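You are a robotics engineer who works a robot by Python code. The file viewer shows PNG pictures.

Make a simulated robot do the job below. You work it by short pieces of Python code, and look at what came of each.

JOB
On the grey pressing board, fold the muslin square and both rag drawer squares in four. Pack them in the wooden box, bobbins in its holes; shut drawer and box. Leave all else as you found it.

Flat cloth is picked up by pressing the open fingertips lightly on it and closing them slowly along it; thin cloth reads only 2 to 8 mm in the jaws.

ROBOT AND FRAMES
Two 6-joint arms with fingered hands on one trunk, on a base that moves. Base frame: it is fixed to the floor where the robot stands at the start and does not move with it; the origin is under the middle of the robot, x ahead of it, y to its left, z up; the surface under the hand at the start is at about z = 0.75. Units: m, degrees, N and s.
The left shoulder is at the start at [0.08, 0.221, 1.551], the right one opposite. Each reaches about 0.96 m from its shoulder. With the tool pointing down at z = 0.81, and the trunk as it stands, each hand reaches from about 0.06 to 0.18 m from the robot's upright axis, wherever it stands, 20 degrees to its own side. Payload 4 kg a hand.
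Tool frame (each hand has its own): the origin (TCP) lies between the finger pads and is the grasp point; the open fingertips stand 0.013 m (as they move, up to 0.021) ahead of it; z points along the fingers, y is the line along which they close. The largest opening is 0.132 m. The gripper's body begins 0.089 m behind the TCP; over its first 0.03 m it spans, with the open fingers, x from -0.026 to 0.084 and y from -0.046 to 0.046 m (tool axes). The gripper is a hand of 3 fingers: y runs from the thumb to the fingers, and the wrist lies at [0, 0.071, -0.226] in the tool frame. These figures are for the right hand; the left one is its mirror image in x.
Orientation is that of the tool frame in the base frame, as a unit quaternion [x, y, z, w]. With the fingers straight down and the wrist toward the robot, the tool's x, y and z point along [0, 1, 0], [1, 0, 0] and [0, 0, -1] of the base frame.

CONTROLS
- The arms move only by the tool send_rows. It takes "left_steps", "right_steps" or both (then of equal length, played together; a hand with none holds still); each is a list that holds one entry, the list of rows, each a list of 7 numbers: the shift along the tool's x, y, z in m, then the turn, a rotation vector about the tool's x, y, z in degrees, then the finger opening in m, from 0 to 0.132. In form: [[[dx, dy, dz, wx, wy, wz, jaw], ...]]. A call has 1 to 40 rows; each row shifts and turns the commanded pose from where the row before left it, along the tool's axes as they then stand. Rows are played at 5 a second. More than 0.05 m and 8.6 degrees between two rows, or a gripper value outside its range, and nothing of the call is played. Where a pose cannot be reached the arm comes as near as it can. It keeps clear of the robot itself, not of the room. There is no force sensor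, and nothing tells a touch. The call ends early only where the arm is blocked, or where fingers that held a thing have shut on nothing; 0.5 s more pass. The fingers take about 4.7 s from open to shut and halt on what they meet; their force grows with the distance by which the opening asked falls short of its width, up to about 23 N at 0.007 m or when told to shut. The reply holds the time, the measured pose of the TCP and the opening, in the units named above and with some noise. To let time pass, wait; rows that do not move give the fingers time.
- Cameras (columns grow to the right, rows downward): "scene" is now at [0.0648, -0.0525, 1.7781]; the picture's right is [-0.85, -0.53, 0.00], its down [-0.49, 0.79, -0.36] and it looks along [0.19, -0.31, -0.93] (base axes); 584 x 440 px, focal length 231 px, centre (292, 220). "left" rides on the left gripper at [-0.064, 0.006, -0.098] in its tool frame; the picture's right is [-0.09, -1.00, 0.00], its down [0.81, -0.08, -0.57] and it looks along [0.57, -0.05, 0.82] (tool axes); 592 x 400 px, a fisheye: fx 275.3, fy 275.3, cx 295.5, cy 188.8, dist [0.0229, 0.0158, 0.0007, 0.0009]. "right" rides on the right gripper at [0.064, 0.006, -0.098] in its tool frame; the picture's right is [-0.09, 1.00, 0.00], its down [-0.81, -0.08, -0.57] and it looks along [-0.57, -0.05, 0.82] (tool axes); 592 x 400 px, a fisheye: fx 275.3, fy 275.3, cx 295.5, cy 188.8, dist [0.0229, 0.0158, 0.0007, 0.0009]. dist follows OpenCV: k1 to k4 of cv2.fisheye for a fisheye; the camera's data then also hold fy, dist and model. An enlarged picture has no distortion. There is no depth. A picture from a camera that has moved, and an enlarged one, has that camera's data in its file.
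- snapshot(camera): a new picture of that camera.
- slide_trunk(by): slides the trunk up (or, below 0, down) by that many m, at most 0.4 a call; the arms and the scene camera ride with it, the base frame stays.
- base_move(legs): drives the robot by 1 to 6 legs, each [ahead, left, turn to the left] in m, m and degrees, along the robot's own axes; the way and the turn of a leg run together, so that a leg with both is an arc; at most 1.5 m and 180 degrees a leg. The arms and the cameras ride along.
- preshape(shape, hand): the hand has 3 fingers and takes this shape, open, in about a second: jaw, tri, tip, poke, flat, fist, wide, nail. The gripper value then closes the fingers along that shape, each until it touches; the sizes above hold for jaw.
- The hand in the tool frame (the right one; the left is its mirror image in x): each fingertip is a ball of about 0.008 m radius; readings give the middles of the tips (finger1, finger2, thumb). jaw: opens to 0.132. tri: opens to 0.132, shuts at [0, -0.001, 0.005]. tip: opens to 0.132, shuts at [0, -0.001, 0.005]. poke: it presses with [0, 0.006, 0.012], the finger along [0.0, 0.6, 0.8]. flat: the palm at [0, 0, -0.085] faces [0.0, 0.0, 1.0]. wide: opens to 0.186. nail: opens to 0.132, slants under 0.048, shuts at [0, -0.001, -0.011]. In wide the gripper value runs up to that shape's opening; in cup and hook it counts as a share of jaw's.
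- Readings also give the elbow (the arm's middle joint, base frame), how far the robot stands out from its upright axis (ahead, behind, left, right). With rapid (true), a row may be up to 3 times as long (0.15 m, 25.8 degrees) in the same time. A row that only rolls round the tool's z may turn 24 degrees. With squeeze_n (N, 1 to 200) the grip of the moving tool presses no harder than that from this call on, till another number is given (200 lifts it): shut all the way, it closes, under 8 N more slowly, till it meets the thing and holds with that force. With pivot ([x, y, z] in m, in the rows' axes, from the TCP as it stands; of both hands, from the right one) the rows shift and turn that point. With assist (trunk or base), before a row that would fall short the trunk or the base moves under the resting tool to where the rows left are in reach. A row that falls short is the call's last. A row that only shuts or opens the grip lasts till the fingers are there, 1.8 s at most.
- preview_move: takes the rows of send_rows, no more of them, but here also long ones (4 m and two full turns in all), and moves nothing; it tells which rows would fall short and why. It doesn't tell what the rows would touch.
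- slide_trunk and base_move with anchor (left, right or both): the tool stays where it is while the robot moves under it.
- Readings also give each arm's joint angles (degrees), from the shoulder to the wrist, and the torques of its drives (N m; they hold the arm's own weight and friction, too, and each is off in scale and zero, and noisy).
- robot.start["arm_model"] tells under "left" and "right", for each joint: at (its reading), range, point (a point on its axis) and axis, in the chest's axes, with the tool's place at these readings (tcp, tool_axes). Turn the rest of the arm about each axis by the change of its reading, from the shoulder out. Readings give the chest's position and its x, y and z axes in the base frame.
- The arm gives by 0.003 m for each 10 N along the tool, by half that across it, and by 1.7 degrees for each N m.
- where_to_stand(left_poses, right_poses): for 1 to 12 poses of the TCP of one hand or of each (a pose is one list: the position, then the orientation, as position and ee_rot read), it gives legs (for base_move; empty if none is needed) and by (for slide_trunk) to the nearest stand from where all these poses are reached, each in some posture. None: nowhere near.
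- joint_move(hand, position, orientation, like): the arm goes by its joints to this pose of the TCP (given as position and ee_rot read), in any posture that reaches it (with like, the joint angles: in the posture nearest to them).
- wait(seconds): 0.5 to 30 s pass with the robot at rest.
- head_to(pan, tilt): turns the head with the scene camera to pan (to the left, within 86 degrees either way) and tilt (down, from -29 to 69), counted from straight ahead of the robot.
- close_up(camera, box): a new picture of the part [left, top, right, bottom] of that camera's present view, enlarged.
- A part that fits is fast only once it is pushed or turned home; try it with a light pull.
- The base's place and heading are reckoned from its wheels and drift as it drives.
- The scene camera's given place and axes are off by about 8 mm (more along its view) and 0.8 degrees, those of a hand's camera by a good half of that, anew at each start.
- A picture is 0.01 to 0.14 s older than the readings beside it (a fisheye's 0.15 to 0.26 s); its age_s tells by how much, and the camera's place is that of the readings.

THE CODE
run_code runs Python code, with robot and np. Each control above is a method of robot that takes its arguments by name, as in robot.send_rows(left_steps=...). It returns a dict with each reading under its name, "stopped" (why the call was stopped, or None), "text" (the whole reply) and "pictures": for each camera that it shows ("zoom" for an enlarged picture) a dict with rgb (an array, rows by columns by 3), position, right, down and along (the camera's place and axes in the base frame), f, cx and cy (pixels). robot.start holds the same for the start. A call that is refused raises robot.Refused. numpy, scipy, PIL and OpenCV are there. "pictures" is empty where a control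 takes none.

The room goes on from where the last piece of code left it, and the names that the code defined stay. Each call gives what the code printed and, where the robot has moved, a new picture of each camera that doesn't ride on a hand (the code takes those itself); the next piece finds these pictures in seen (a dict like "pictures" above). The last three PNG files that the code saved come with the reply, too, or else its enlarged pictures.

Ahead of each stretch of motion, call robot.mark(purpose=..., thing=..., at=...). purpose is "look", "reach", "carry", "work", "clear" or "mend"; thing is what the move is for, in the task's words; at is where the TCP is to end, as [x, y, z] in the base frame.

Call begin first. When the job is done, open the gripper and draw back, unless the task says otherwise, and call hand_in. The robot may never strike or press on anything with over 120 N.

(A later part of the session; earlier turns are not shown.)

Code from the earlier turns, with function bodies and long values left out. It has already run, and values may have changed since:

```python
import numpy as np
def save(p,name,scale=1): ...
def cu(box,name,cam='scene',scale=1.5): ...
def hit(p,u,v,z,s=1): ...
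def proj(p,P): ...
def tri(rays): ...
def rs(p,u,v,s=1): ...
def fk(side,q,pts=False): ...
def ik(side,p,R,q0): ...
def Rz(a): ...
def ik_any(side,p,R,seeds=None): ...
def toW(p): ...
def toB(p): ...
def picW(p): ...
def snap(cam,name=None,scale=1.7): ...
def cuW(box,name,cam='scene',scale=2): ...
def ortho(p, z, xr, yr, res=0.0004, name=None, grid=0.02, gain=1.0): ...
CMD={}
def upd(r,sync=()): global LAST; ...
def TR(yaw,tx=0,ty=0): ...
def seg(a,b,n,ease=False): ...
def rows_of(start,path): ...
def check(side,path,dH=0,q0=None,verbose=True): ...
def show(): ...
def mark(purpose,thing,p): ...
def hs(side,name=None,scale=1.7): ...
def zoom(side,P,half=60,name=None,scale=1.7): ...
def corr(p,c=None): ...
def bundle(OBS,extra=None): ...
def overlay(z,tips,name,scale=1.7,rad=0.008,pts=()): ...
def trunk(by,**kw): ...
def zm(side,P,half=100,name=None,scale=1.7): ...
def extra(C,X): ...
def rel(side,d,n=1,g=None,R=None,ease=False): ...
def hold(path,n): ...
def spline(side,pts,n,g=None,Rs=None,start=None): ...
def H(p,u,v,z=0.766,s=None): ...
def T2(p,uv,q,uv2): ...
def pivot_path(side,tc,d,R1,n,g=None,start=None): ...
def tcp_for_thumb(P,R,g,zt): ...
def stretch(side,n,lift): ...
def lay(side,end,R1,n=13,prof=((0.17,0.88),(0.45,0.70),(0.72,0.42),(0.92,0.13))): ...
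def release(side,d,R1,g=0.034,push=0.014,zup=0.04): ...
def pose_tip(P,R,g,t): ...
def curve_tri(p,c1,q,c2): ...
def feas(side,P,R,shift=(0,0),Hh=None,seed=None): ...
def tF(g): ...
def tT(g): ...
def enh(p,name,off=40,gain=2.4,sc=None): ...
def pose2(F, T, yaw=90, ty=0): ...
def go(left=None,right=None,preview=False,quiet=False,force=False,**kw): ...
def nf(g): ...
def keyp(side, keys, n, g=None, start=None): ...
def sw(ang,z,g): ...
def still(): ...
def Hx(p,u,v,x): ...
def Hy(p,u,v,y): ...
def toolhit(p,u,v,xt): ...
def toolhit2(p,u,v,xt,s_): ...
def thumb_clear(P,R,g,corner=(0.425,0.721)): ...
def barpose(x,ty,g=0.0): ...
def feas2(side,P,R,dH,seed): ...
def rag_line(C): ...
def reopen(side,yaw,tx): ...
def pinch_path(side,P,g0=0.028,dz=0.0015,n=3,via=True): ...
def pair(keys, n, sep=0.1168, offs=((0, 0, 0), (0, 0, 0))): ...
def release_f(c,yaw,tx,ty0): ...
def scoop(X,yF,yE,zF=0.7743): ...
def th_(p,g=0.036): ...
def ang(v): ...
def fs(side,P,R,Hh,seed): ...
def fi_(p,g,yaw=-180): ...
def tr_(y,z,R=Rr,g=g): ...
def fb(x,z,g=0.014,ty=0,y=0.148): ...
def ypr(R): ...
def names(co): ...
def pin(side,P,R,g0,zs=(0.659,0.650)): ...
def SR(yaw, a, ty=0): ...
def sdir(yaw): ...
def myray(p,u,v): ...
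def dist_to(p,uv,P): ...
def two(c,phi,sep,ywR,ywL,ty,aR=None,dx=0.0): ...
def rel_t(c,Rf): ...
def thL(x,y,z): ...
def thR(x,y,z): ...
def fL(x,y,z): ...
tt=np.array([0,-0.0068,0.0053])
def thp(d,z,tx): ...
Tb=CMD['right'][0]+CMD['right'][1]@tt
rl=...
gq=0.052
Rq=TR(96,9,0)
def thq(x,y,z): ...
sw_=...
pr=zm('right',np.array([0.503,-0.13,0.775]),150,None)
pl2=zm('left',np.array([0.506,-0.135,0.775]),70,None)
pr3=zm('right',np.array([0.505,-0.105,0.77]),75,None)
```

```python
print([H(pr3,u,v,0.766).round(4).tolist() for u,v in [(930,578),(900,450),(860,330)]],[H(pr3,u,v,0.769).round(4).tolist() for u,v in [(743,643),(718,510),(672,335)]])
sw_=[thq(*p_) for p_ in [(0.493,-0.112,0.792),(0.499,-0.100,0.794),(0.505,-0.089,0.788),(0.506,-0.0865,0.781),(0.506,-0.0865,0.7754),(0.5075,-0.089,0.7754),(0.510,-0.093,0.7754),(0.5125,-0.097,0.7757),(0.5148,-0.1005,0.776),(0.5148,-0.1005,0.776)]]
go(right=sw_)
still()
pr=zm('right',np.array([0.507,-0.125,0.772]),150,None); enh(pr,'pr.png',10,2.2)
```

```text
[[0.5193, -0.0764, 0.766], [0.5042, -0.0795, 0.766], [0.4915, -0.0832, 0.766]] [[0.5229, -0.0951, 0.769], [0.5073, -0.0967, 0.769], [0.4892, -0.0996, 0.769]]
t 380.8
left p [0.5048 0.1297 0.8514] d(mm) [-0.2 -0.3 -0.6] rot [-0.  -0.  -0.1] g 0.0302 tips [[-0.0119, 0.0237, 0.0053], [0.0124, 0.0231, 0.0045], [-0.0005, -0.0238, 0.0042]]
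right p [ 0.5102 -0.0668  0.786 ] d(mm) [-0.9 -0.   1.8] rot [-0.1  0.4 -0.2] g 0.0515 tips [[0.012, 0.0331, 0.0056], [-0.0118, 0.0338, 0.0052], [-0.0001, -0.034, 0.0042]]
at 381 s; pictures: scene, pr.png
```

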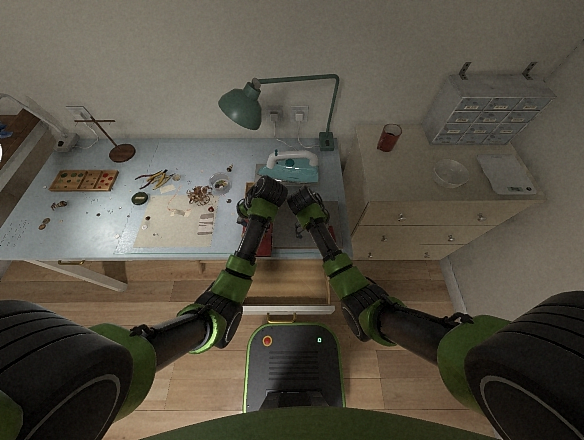

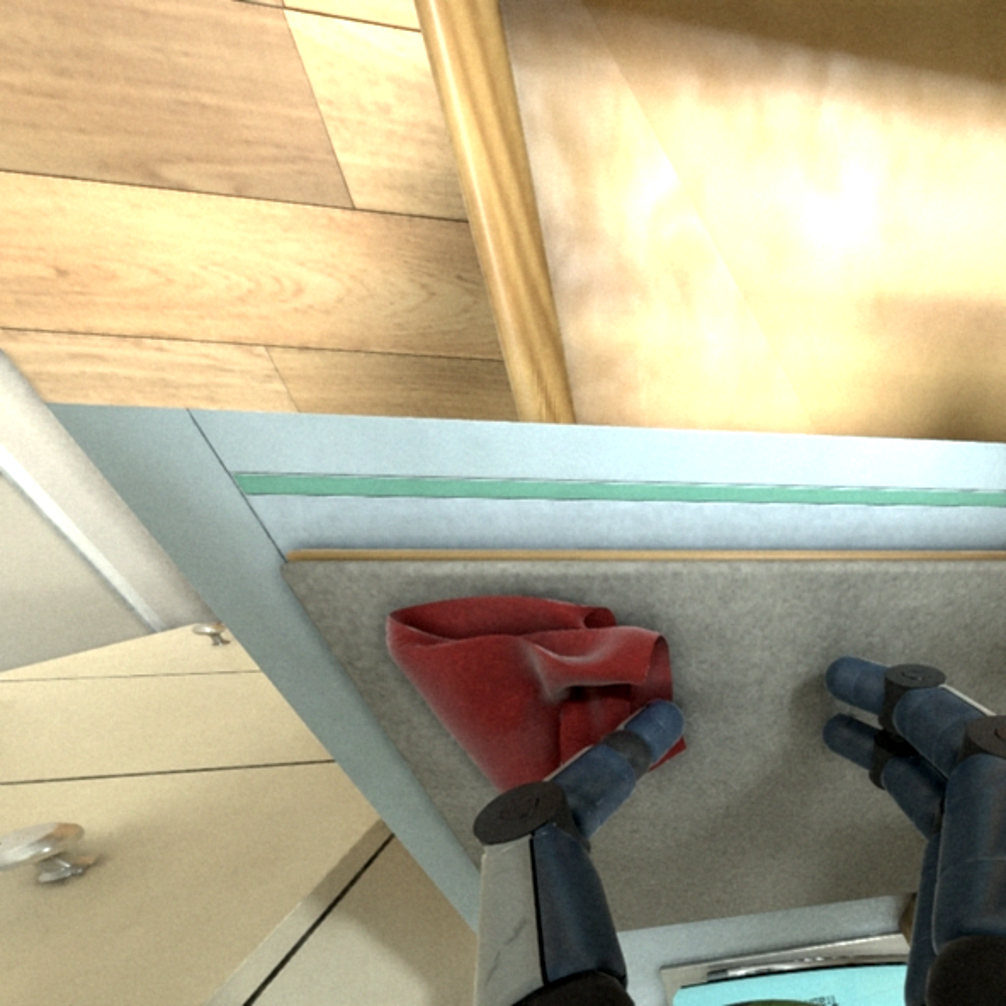

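```python
c_=CMD['right'][0]
wd=keyp('right',[(None,96,9,0),(c_+[0,-0.002,0.03],97,9,0),([0.495,-0.15,0.86],108,8,-2),([0.45,-0.28,0.875],126,3,-4),([0.42,-0.38,0.88],140,0,-5)],18,g=0.034)
mark('clear','red rag square',wd[-1][0])
go(right=wd)
still()
ps2=zoom('scene',np.array([0.505,-0.135,0.77]),20,None); enh(ps2,'ps2.png',10,2.2)
pl2=zm('left',np.array([0.506,-0.130,0.772]),60,None); enh(pl2,'pl2.png',10,2.4)
pr=zm('right',np.array([0.507,-0.135,0.772]),60,None); enh(pr,'pr.png',10,2.2)
```

```text
t 385.6
left p [0.5049 0.1291 0.8515] d(mm) [-0.1 -0.9 -0.5] rot [-0.  -0.  -0.1] g 0.0302 tips [[-0.0119, 0.0237, 0.0053], [0.0124, 0.0231, 0.0045], [-0.0005, -0.0238, 0.0042]]
right p [ 0.4189 -0.3801  0.8822] d(mm) [-1.1 -0.1  2.2] rot [-0.2  0.3 -0.2] g 0.0336 tips [[0.0113, 0.0251, 0.0053], [-0.012, 0.0247, 0.0047], [0.0009, -0.0265, 0.0054]]
at 386 s; pictures: scene, ps2.png, pl2.png, pr.png
```

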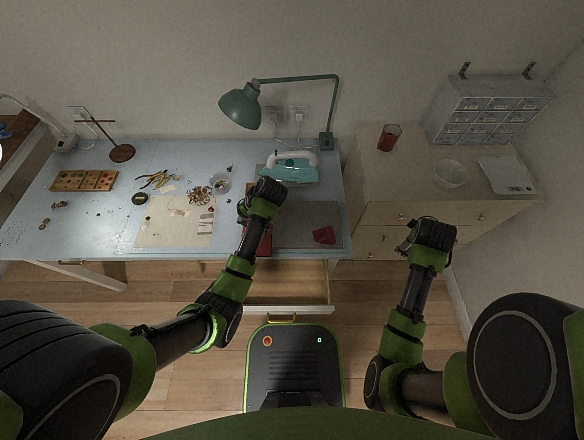

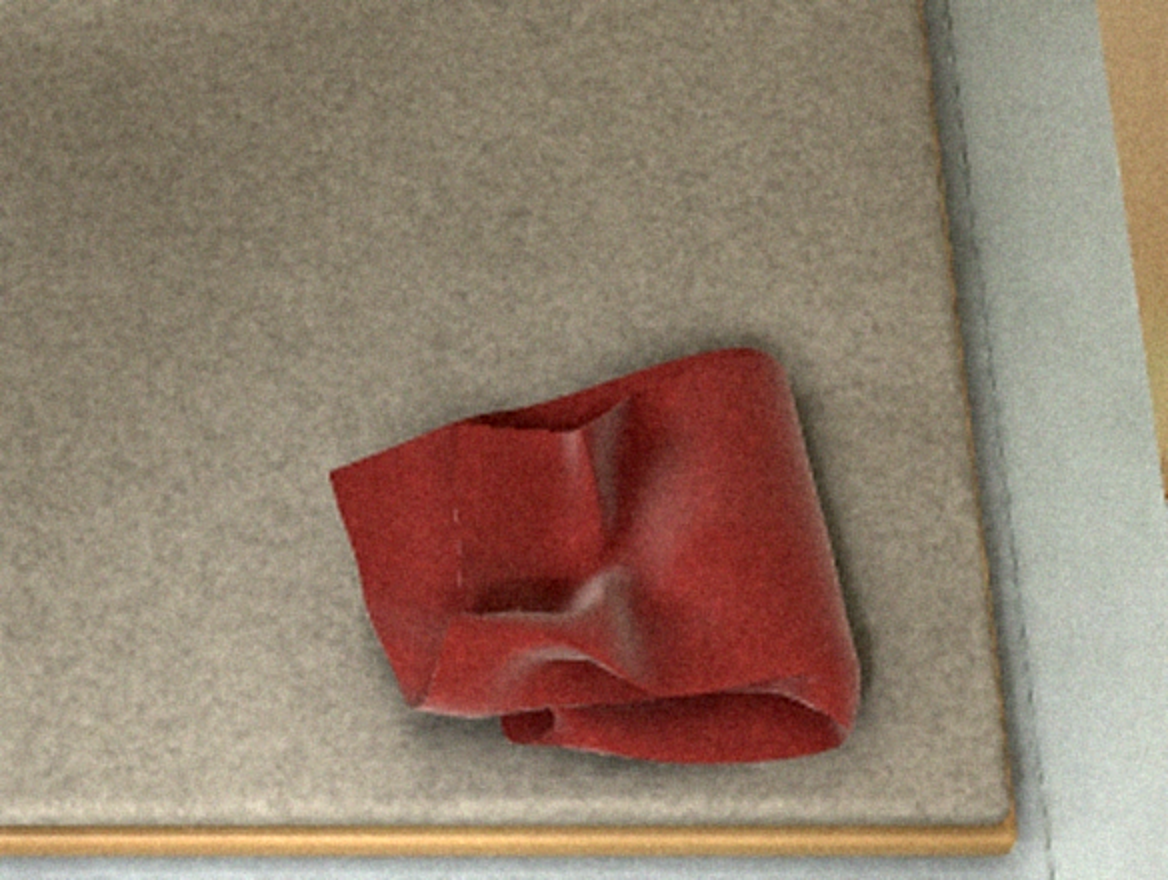

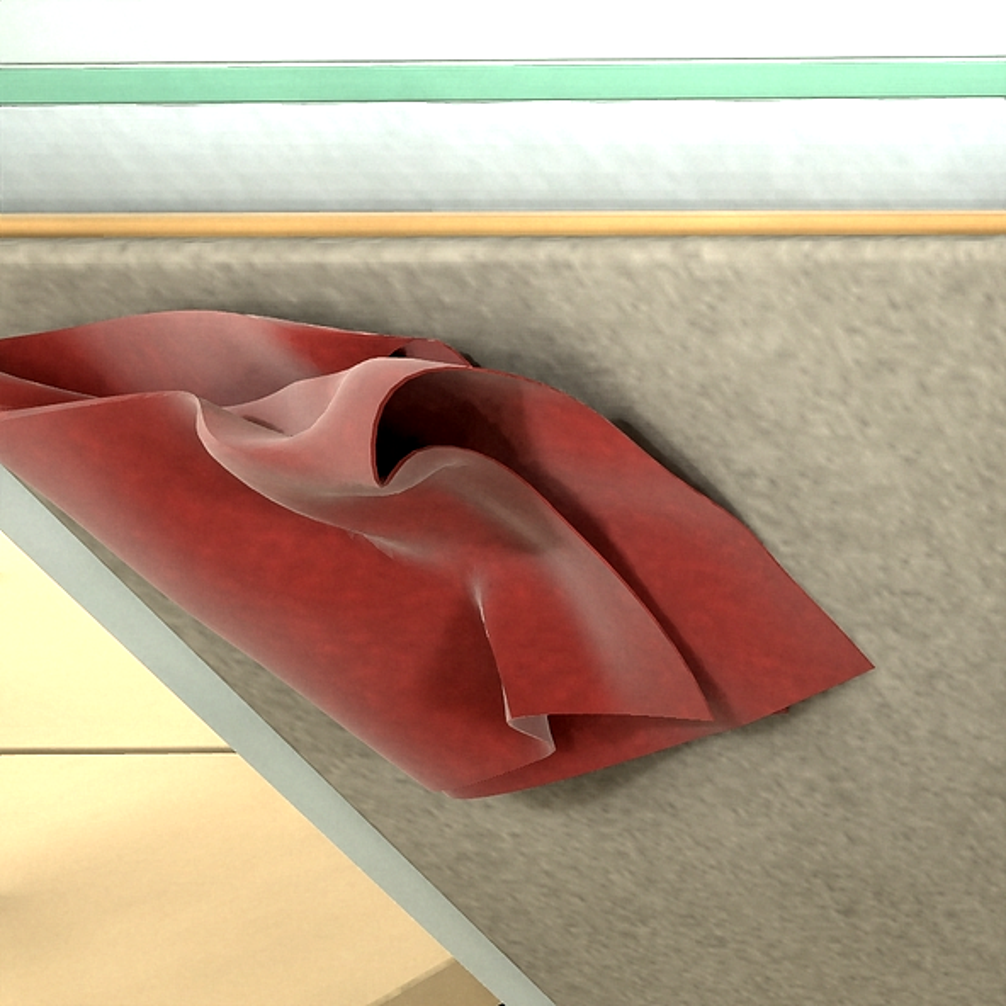

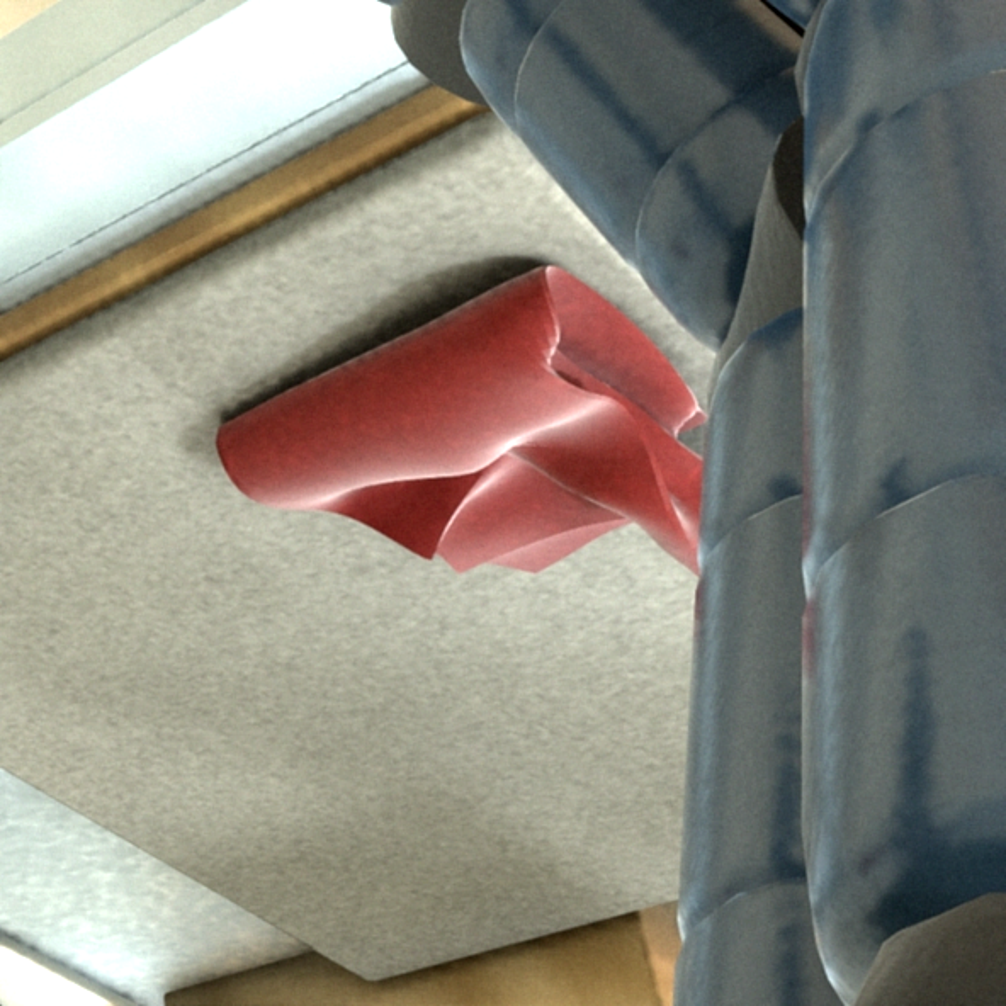

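```python
print('L2',T2(ps2,(329,472),pl2,(874,667)),H(pl2,874,667,0.7655).round(4))
print('L1',T2(ps2,(458,425),pl2,(712,720)),T2(pr,(458,572),pl2,(712,720)))
print('L4',H(pl2,789,711,0.7655).round(4))
print('buckle far',T2(ps2,(578,430),pl2,(509,720)),T2(pr,(432,559),pl2,(509,720)))
print('buckle mid',T2(ps2,(615,567),pr,(513,447)))
print('pleat top',T2(ps2,(452,614),pl2,(382,484)))
print('spine end up',T2(ps2,(412,705),pl2,(450,366)))
print('spine end low',T2(ps2,(505,735),pl2,(432,340)))
print('fold far',T2(ps2,(775,360),pr,(222,450)),'fold near',T2(ps2,(850,730),pr,(548,268)))
print('fold line',[H(ps2,u,v,0.773).round(4).tolist() for u,v in [(785,380),(820,520),(860,680)]])
```

```text
L2 (array([ 0.5272, -0.081 ,  0.7657]), 0.3) [ 0.5276 -0.0813  0.7655]
L1 (array([ 0.532 , -0.1038,  0.7749]), 0.4) (array([ 0.5327, -0.1047,  0.7744]), 0.1)
L4 [ 0.536  -0.1017  0.7655]
buckle far (array([ 0.5264, -0.1239,  0.784 ]), 0.6) (array([ 0.5271, -0.1252,  0.7832]), 0.4)
buckle mid (array([ 0.5036, -0.1302,  0.7716]), 0.9)
pleat top (array([ 0.486 , -0.098 ,  0.7935]), 0.2)
spine end up (array([ 0.4737, -0.0914,  0.7825]), 0.1)
spine end low (array([ 0.4732, -0.1088,  0.7693]), 0.2)
fold far (array([ 0.546 , -0.1629,  0.7705]), 0.3) fold near (array([ 0.4718, -0.1691,  0.7701]), 1.5)
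fold line [[0.5409, -0.1639, 0.773], [0.5128, -0.1675, 0.773], [0.4816, -0.1714, 0.773]]
at 386 s; pictures: none, as the robot has not moved
```

```python
for dH in (0,-0.03):
    for yw,tx in ((276,12),(276,6),(276,0),(276,-8)):
        print(dH,yw,tx,end=' ')
        _=check('left',keyp('left',[(None,264,0,0),([0.508,0.0,0.865],270,tx/2,0),([0.510,-0.12,0.85],yw,tx,0),([0.512,-0.145,0.79],yw,tx,0)],12,g=0.04),dH)
```

```text
0 276 12 left ik err 0.0498 min [ -48.   12.    0.   12.  -44. -115.  -86.] max [ -24.   57.    0.   93.  -30. -104.  -33.] end [ -48.   53.    0.   12.  -30. -104.  -33.]
0 276 6 left ik err 0.0452 min [ -46.   12.    0.   12.  -42. -115.  -86.] max [ -24.   54.    0.   93.  -27. -101.  -34.] end [ -46.   53.    0.   12.  -27. -101.  -34.]
0 276 0 left ik err 0.0401 min [ -45.   12.    0.   26.  -42. -115.  -86.] max [ -24.   47.    0.   94.  -25. -105.  -39.] end [ -45.   47.    0.   26.  -25. -105.  -39.]
0 276 -8 left ik err 0.0321 min [ -43.   12.    0.   44.  -41. -115.  -86.] max [ -23.   38.    0.   94.  -21. -107.  -43.] end [ -43.   38.    0.   44.  -21. -107.  -43.]
-0.03 276 12 left ik err 0.0646 min [ -48.   12.    0.    2.  -45. -115.  -90.] max [ -24.   64.    0.   98.  -30. -108.  -35.] end [ -48.   55.    0.   12.  -30. -108.  -35.]
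-0.03 276 6 left ik err 0.0623 min [ -46.   12.    0.    2.  -44. -115.  -90.] max [ -24.   65.    0.   98.  -27. -101.  -34.] end [ -46.   59.    0.    4.  -27. -101.  -34.]
-0.03 276 0 left ik err 0.0565 min [ -45.   12.    0.   31.  -43. -115.  -90.] max [ -23.   50.    0.   99.  -26. -113.  -43.] end [ -45.   43.    0.   39.  -26. -113.  -43.]
-0.03 276 -8 left ik err 0.0474 min [ -43.   12.    0.   52.  -42. -115.  -90.] max [ -23.   36.    0.   99.  -22. -112.  -46.] end [ -43.   36.    0.   52.  -22. -112.  -46.]
at 386 s; pictures: none, as the robot has not moved
```

```python
for dH in (0,-0.03,-0.06):
    for yw in (276,270,260,250):
        out=[]
        for P_,tx in (([0.512,-0.12,0.82],0),([0.512,-0.125,0.79],12),([0.512,-0.155,0.782],0),([0.512,-0.155,0.86],0),([0.512,0.0,0.86],0)):
            e_,Q_=check('left',[[np.array(P_),TR(yw,tx,0),0]],dH,q0=np.array([-45,40,0,45,-28,-100,-45.]),verbose=False)
            out.append('%.3f q4=%d q6=%d'%(e_,Q_[-1][3],Q_[-1][5]))
        print(dH,yw,out)
```

```text
0 276 ['0.002 q4=47 q6=-114', '0.013 q4=12 q6=-104', '0.003 q4=12 q6=-97', '0.013 q4=35 q6=-114', '0.036 q4=82 q6=-114']
0 270 ['0.000 q4=50 q6=-113', '0.010 q4=12 q6=-102', '0.000 q4=12 q6=-95', '0.009 q4=44 q6=-114', '0.025 q4=82 q6=-114']
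0 260 ['0.000 q4=54 q6=-110', '0.005 q4=12 q6=-99', '0.000 q4=28 q6=-98', '0.000 q4=52 q6=-114', '0.004 q4=83 q6=-114']
0 250 ['0.000 q4=58 q6=-105', '0.000 q4=17 q6=-97', '0.000 q4=36 q6=-96', '0.000 q4=56 q6=-109', '0.000 q4=86 q6=-110']
-0.03 276 ['0.022 q4=45 q6=-114', '0.003 q4=12 q6=-108', '0.000 q4=31 q6=-109', '0.027 q4=23 q6=-114', '0.051 q4=88 q6=-114']
-0.03 270 ['0.014 q4=53 q6=-114', '0.001 q4=12 q6=-106', '0.000 q4=35 q6=-108', '0.027 q4=35 q6=-114', '0.039 q4=88 q6=-114']
-0.03 260 ['0.000 q4=60 q6=-114', '0.000 q4=28 q6=-108', '0.000 q4=40 q6=-105', '0.014 q4=55 q6=-114', '0.018 q4=88 q6=-114']
-0.03 250 ['0.000 q4=63 q6=-109', '0.000 q4=36 q6=-106', '0.000 q4=46 q6=-102', '0.000 q4=61 q6=-113', '0.000 q4=89 q6=-114']
-0.06 276 ['0.039 q4=26 q6=-114', '0.005 q4=19 q6=-114', '0.003 q4=39 q6=-114', '0.034 q4=2 q6=-109', '0.064 q4=93 q6=-114']
-0.06 270 ['0.033 q4=58 q6=-114', '0.006 q4=25 q6=-114', '0.000 q4=44 q6=-114', '0.038 q4=18 q6=-114', '0.052 q4=93 q6=-114']
-0.06 260 ['0.015 q4=64 q6=-114', '0.001 q4=39 q6=-114', '0.000 q4=48 q6=-111', '0.031 q4=59 q6=-114', '0.031 q4=93 q6=-114']
-0.06 250 ['0.000 q4=68 q6=-113', '0.000 q4=45 q6=-111', '0.000 q4=53 q6=-107', '0.011 q4=66 q6=-114', '0.009 q4=94 q6=-114']
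at 386 s; pictures: none, as the robot has not moved
```

```python
for dH in (0,-0.03,-0.06,-0.09):
    out=[]
    for P_,yw,ty in (([0.64,0.138,0.88],180,0),([0.68,0.138,0.795],180,10),([0.68,0.138,0.795],180,0),([0.735,0.10,0.80],180,0),([0.512,-0.15,0.782],96,0),([0.512,-0.15,0.86],100,0)):
        e_,Q_=check('right',[[np.array(P_),TR(yw,0,ty),0]],dH,q0=np.array([-30,25,0,60,-20,-70,-140.]) if yw>150 else np.array([-20,12,0,80,-40,-100,-80.]),verbose=False)
        out.append('%.3f q4=%d q6=%d'%(e_,Q_[-1][3],Q_[-1][5]))
    print(dH,out)
```

```text
0 ['0.000 q4=57 q6=-63', '0.027 q4=12 q6=-39', '0.010 q4=12 q6=-36', '0.026 q4=12 q6=-31', '0.000 q4=84 q6=-101', '0.000 q4=97 q6=-109']
-0.03 ['0.000 q4=61 q6=-68', '0.017 q4=12 q6=-43', '0.000 q4=20 q6=-43', '0.015 q4=12 q6=-34', '0.000 q4=89 q6=-105', '0.000 q4=101 q6=-112']
-0.06 ['0.000 q4=65 q6=-72', '0.008 q4=12 q6=-46', '0.000 q4=35 q6=-52', '0.005 q4=12 q6=-38', '0.000 q4=94 q6=-109', '0.004 q4=104 q6=-114']
-0.09 ['0.000 q4=69 q6=-76', '0.000 q4=12 q6=-50', '0.000 q4=43 q6=-57', '0.000 q4=24 q6=-47', '0.000 q4=97 q6=-112', '0.016 q4=108 q6=-114']
at 386 s; pictures: none, as the robot has not moved
```

```python
gq=0.034; Rq=TR(96,-3,0)
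def fR(x,y,z,R_=None,g_=None):
    g_=gq if g_ is None else g_
    return list(pose_tip(np.array([x,y,z-0.0013]),Rq if R_ is None else R_,g_,tF(g_)))
h_=fR(0.515,-0.149,0.803)
ap=keyp('right',[(None,140,0,-5),([0.46,-0.27,0.865],120,-1,-3),(h_[0]+[-0.008,-0.015,0.028],100,-3,0),(h_[0],96,-3,0)],14,g=gq)
ro=[fR(*p_) for p_ in [(0.515,-0.148,0.793),(0.515,-0.148,0.786),(0.515,-0.149,0.7825),(0.5155,-0.153,0.782),(0.516,-0.158,0.782),(0.5165,-0.163,0.782),(0.517,-0.167,0.782)]]
mark('work','red rag square',ro[-1][0])
go(right=ap+ro)
still()
pr=zm('right',np.array([0.507,-0.135,0.775]),140,None); enh(pr,'pr.png',10,2.2)
pl2=zm('left',np.array([0.506,-0.130,0.772]),66,None); enh(pl2,'pl2.png',10,2.4)
```

```text
t 390.1
left p [0.5048 0.1294 0.8514] d(mm) [-0.2 -0.6 -0.6] rot [-0.  -0.  -0.1] g 0.0302 tips [[-0.0119, 0.0237, 0.0053], [0.0124, 0.0231, 0.0045], [-0.0005, -0.0238, 0.0042]]
right p [ 0.5194 -0.1911  0.7887] d(mm) [-0.2  0.5  1.7] rot [-0.1  0.  -0. ] g 0.0336 tips [[0.0113, 0.0251, 0.0053], [-0.012, 0.0247, 0.0047], [0.0009, -0.0265, 0.0054]]
at 390 s; pictures: scene, pr.png, pl2.png
```

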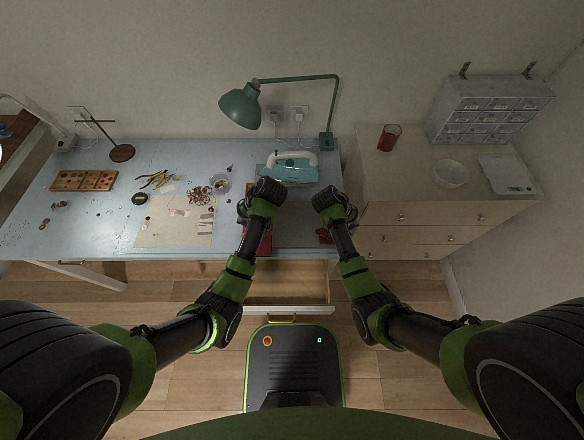

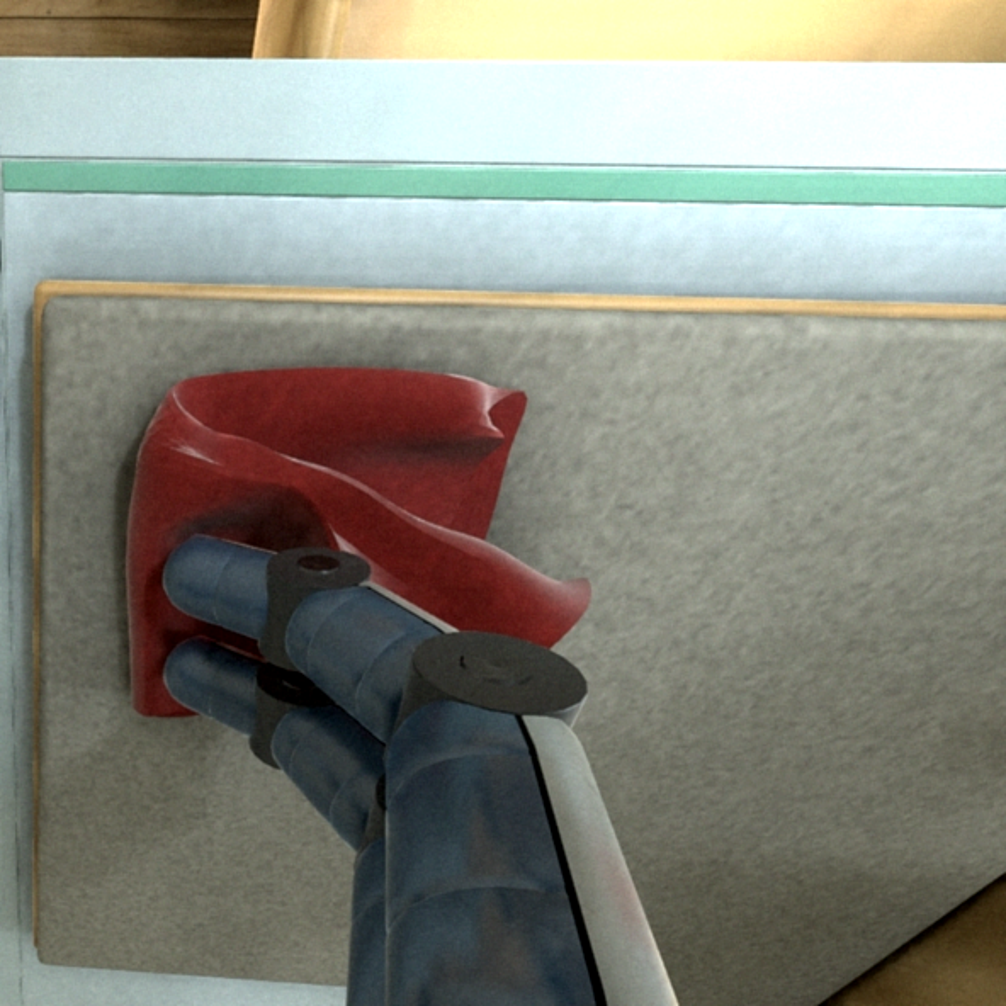

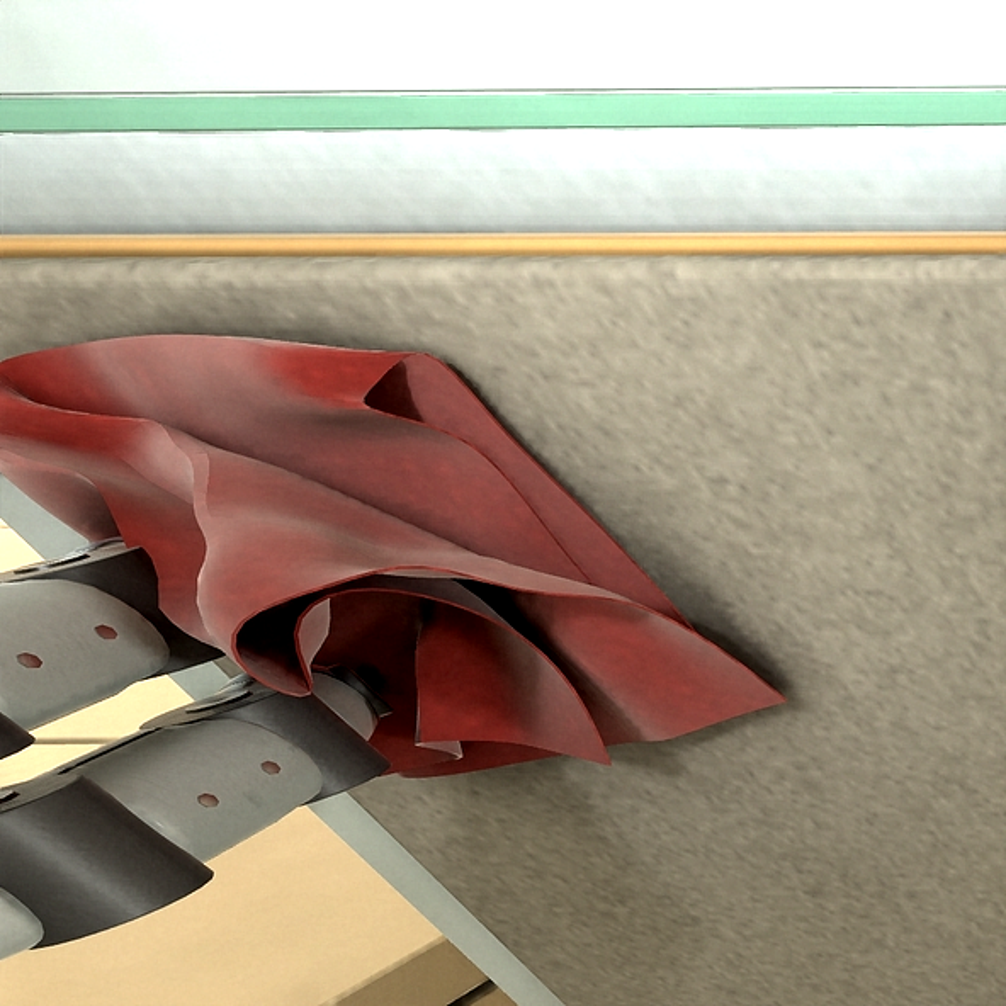

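```python
ro=[fR(*p_) for p_ in [(0.517,-0.167,0.785),(0.517,-0.167,0.789),(0.517,-0.168,0.795),(0.516,-0.170,0.805),(0.514,-0.170,0.820)]]
go(right=ro)
still()
pr=zm('right',np.array([0.507,-0.14,0.775]),120,None); enh(pr,'pr.png',10,2.2)
pl2=zm('left',np.array([0.506,-0.135,0.772]),66,None); enh(pl2,'pl2.png',10,2.4)
ps2=zoom('scene',np.array([0.505,-0.135,0.77]),20,None); enh(ps2,'ps2.png',10,2.2)
```

```text
t 391.7
left p [0.5048 0.1294 0.8514] d(mm) [-0.2 -0.6 -0.6] rot [-0.  -0.  -0.1] g 0.0302 tips [[-0.0119, 0.0237, 0.0053], [0.0124, 0.0231, 0.0045], [-0.0005, -0.0238, 0.0042]]
right p [ 0.5157 -0.1943  0.8267] d(mm) [-0.9  0.2  1.7] rot [-0.1  0.  -0. ] g 0.0336 tips [[0.0113, 0.0251, 0.0053], [-0.012, 0.0247, 0.0047], [0.0009, -0.0265, 0.0054]]
at 392 s; pictures: scene, pr.png, pl2.png, ps2.png
```

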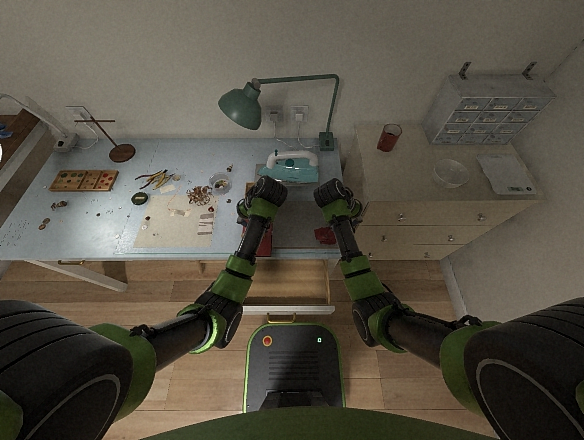

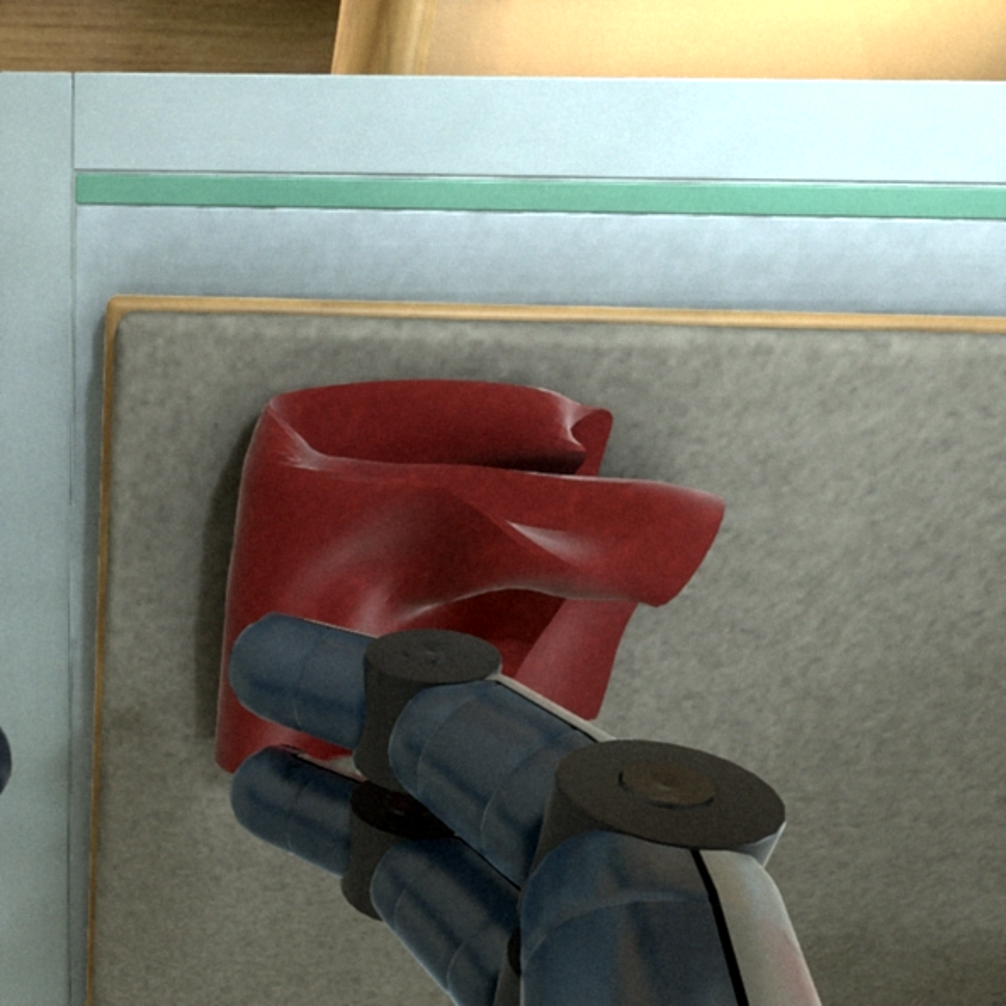

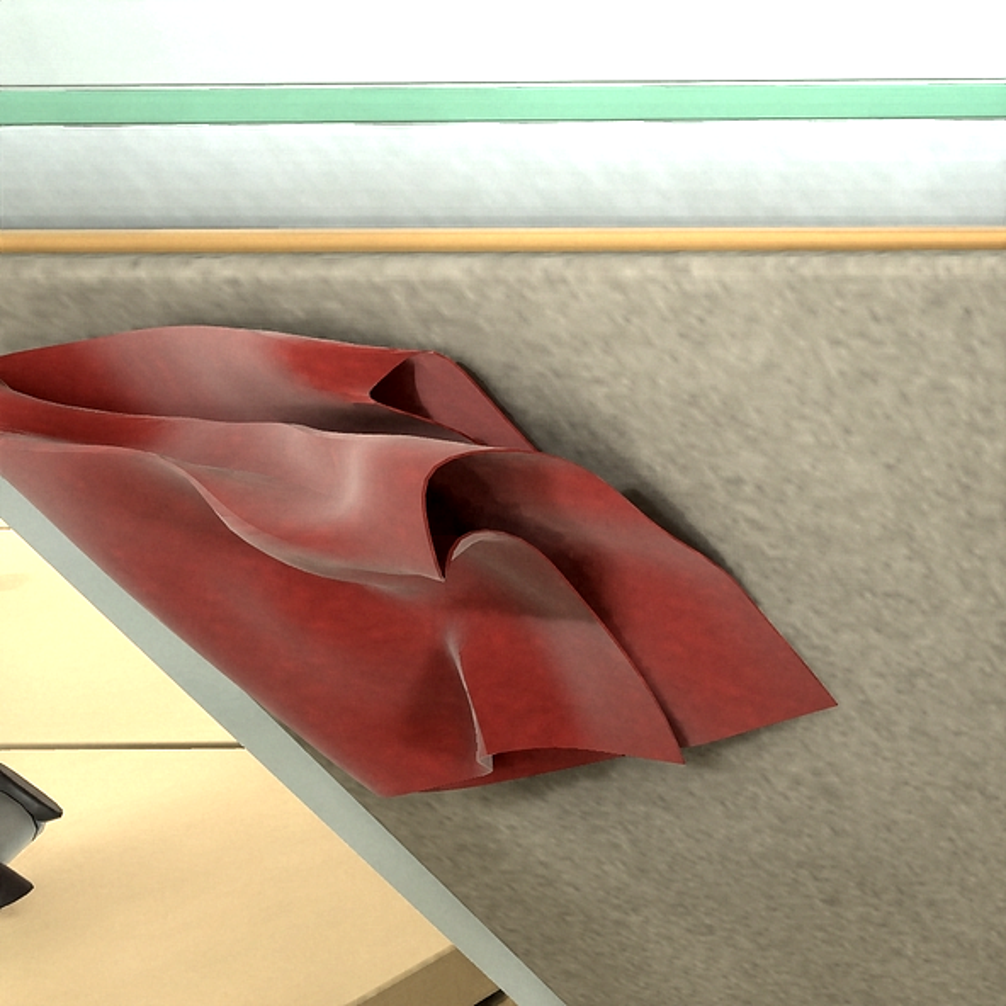

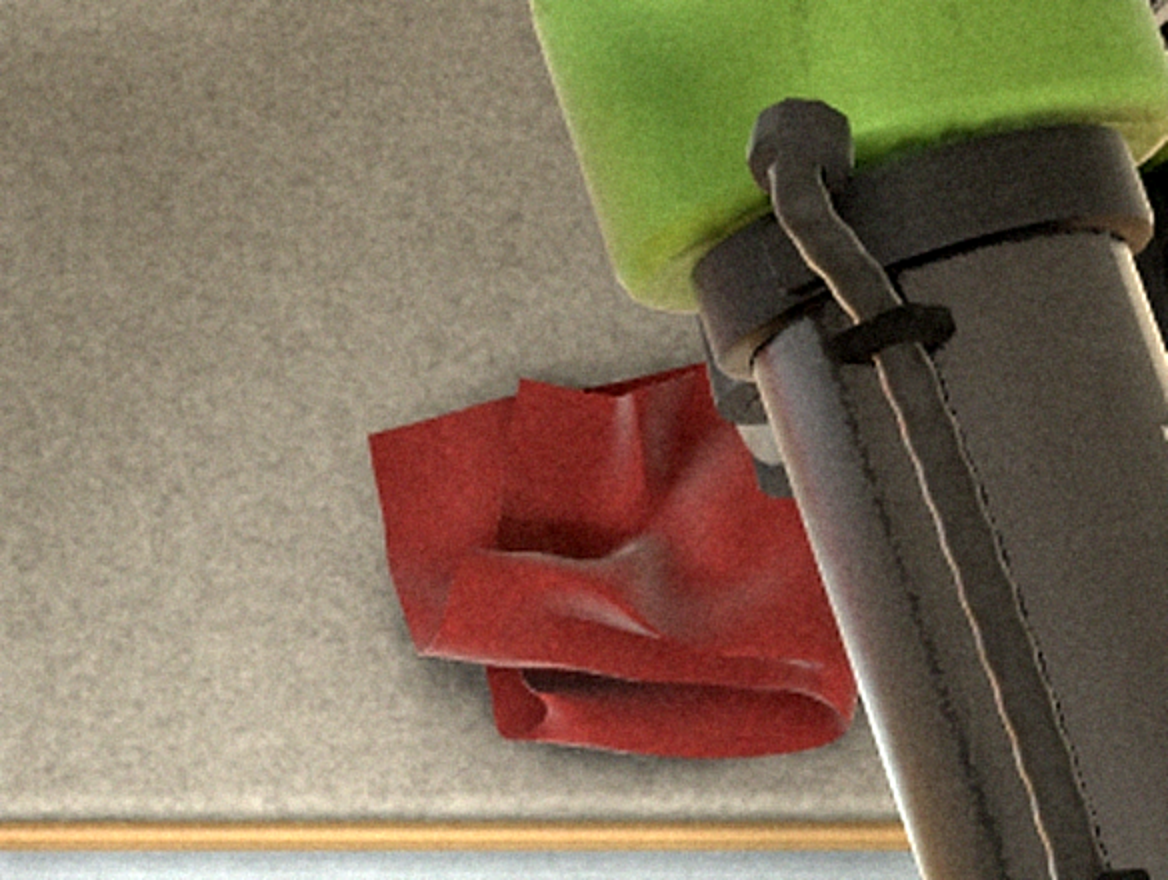

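```python
print('L2',T2(ps2,(368,436),pl2,(837,706)),'L1',T2(ps2,(520,379),pl2,(685,764)))
print('pleat top',T2(ps2,(483,550),pl2,(443,579)),T2(pr,(655,605),pl2,(443,579)))
print('spine end up',T2(ps2,(422,655),pr,(724,503)))
print('spine end low',T2(pr,(611,414),pl2,(435,353)))
print('buckle',T2(ps2,(622,397),pl2,(487,755)))
print('fold',[H(pr,u,v,0.772).round(4).tolist() for u,v in [(268,405),(240,500),(225,620),(216,760)]])
print('fold far',H(pl2,385,795,0.772).round(4))
```

```text
L2 (array([ 0.5351, -0.0895,  0.7657]), 0.5) L1 (array([ 0.5434, -0.1175,  0.7719]), 0.5)
pleat top (array([ 0.5003, -0.106 ,  0.7897]), 0.5) (array([ 0.4996, -0.1037,  0.7913]), 0.5)
spine end up (array([ 0.4834, -0.0946,  0.7827]), 0.7)
spine end low (array([ 0.4732, -0.11  ,  0.768 ]), 0.3)
buckle (array([ 0.534 , -0.1342,  0.7832]), 0.8)
fold [[0.4718, -0.1708, 0.772], [0.488, -0.1739, 0.772], [0.5116, -0.1742, 0.772], [0.5452, -0.1728, 0.772]]
fold far [ 0.5498 -0.1788  0.772 ]
at 392 s; pictures: none, as the robot has not moved
```

```python
gq=0.048; Rq=TR(96,-10,0)
sm=seg(list(CMD['right']),fR(0.5175,-0.124,0.810),6,True)+[fR(*p_) for p_ in [(0.5165,-0.121,0.802),(0.514,-0.120,0.795),(0.511,-0.120,0.788),(0.509,-0.120,0.783),(0.508,-0.1195,0.7798),(0.5065,-0.1165,0.7795),(0.5045,-0.113,0.7795),(0.503,-0.1105,0.7793),(0.503,-0.1105,0.779),(0.503,-0.1105,0.784),(0.503,-0.112,0.795),(0.504,-0.122,0.812)]]
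_=check('right',sm)
go(right=sm)
still()
pr=zm('right',np.array([0.507,-0.135,0.775]),130,None); enh(pr,'pr.png',10,2.2)
pl2=zm('left',np.array([0.506,-0.135,0.772]),66,None); enh(pl2,'pl2.png',10,2.4)
```

```text
right ik err 0.0000 min [ -25.   10.    0.   81.  -50. -109.  -91.] max [ -16.   13.    0.   91.  -45. -105.  -80.] end [ -23.   11.    0.   87.  -50. -109.  -86.]
t 395.7
left p [0.5048 0.1294 0.8514] d(mm) [-0.2 -0.6 -0.6] rot [-0.  -0.  -0.1] g 0.0302 tips [[-0.0119, 0.0237, 0.0053], [0.0124, 0.0231, 0.0045], [-0.0005, -0.0238, 0.0042]]
right p [ 0.507  -0.1527  0.8229] d(mm) [-0.3 -0.2  1.7] rot [-0.2  0.4 -0.2] g 0.0465 tips [[0.0117, 0.0327, 0.0053], [-0.0121, 0.0323, 0.0053], [-0.0003, -0.0326, 0.0055]]
at 396 s; pictures: scene, pr.png, pl2.png
```

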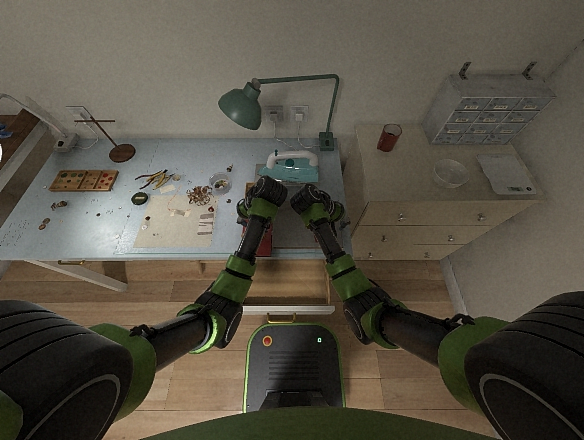

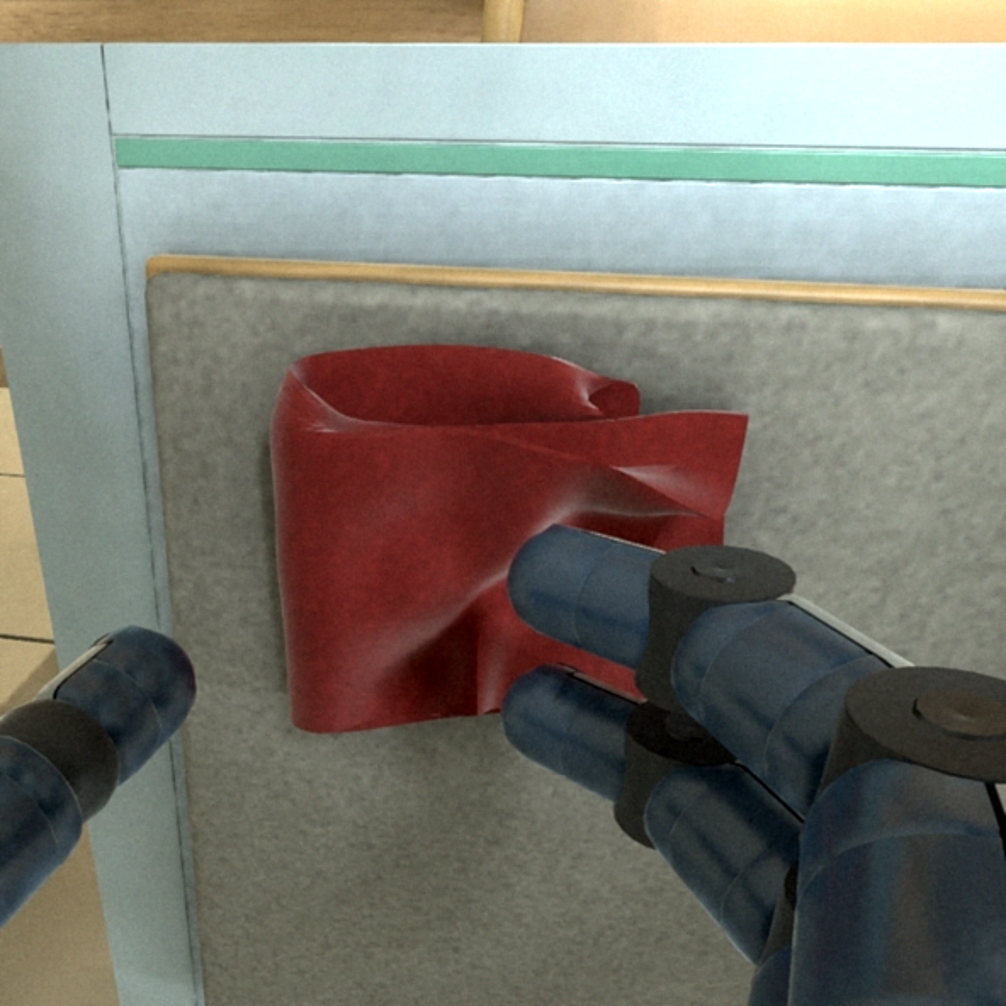

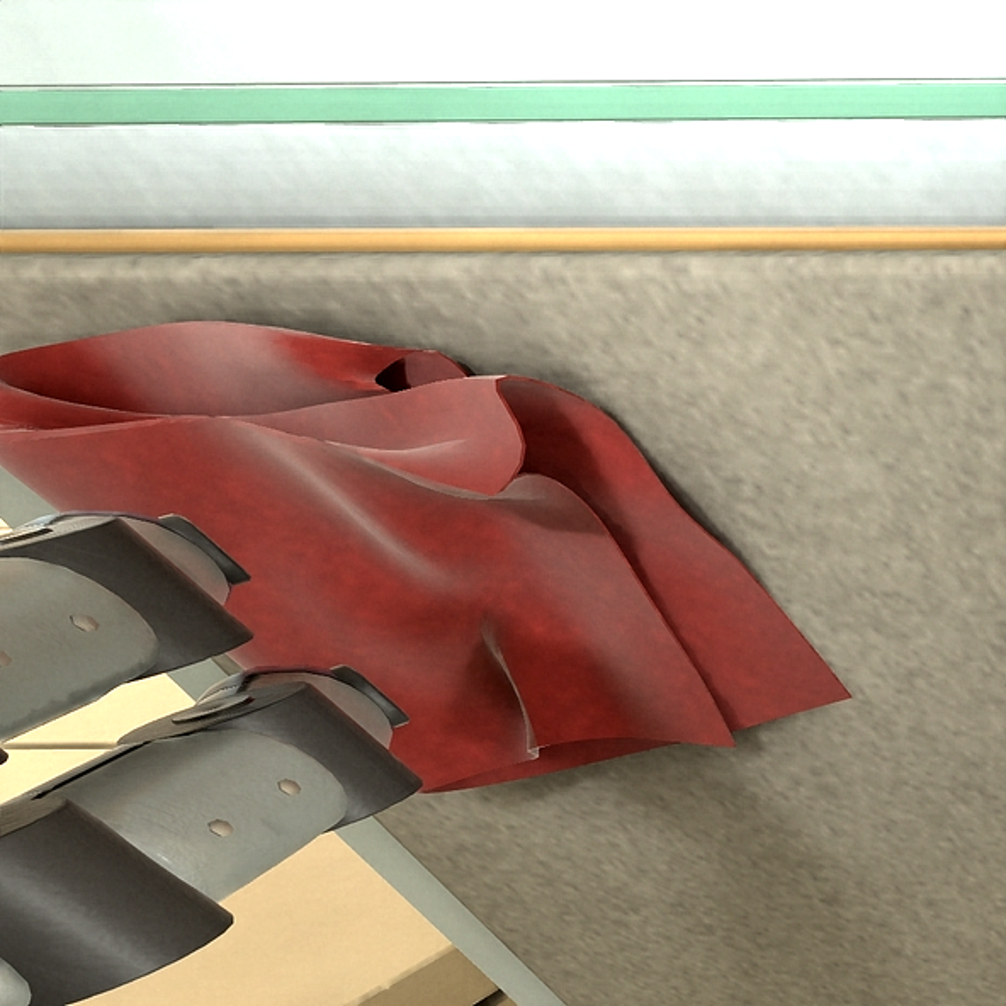

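```python
print('L2',H(pl2,852,697,0.7655).round(4),'L1',H(pl2,734,746,0.770).round(4))
print('spine end up',T2(pr,(748,416),pl2,(500,377)),'pleat',T2(pr,(718,518),pl2,(494,496)))
print('buckle',T2(pr,(479,712),pl2,(538,748)))
print('fold',[H(pr,u,v,0.772).round(4).tolist() for u,v in [(290,370),(272,440),(280,580),(292,722)]])
print('spine top',[H(pr,u,v,0.778).round(4).tolist() for u,v in [(350,418),(500,424),(620,418)]])
```

```text
L2 [ 0.5339 -0.0861  0.7655] L1 [ 0.5414 -0.1088  0.77  ]
spine end up (array([ 0.4757, -0.0948,  0.7743]), 0.1) pleat (array([ 0.4901, -0.0974,  0.7832]), 0.4)
buckle (array([ 0.5356, -0.131 ,  0.779 ]), 0.5)
fold [[0.4722, -0.1716, 0.772], [0.4846, -0.1751, 0.772], [0.5127, -0.1741, 0.772], [0.5476, -0.1719, 0.772]]
spine top [[0.4784, -0.1597, 0.778], [0.478, -0.1342, 0.778], [0.476, -0.1152, 0.778]]
at 396 s; pictures: none, as the robot has not moved
```

```python
gq=0.048; Rq=TR(96,-8,0)
sm=[fR(*p_) for p_ in [(0.508,-0.110,0.807),(0.5125,-0.098,0.798),(0.5145,-0.0915,0.788),(0.5145,-0.091,0.780),(0.5145,-0.091,0.7745),(0.515,-0.0935,0.7745),(0.5155,-0.097,0.7747),(0.516,-0.1005,0.7752),(0.5162,-0.1025,0.7755),(0.5162,-0.1025,0.7755),(0.5162,-0.101,0.781),(0.516,-0.100,0.792),(0.514,-0.112,0.806),(0.513,-0.132,0.808)]]
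go(right=sm)
still()
pr=zm('right',np.array([0.507,-0.138,0.775]),140,None); enh(pr,'pr.png',10,2.2)
pl2=zm('left',np.array([0.506,-0.135,0.772]),66,None); enh(pl2,'pl2.png',10,2.4)
```

```text
t 399.0
left p [0.5048 0.1293 0.8514] d(mm) [-0.2 -0.7 -0.6] rot [-0.  -0.  -0.1] g 0.0302 tips [[-0.0119, 0.0237, 0.0053], [0.0124, 0.0231, 0.0045], [-0.0005, -0.0238, 0.0042]]
right p [ 0.5158 -0.1625  0.8177] d(mm) [-0.5  0.3  1.6] rot [-0.   0.4 -0. ] g 0.0468 tips [[0.0117, 0.0327, 0.0053], [-0.0121, 0.0323, 0.0053], [-0.0003, -0.0326, 0.0055]]
at 399 s; pictures: scene, pr.png, pl2.png
```

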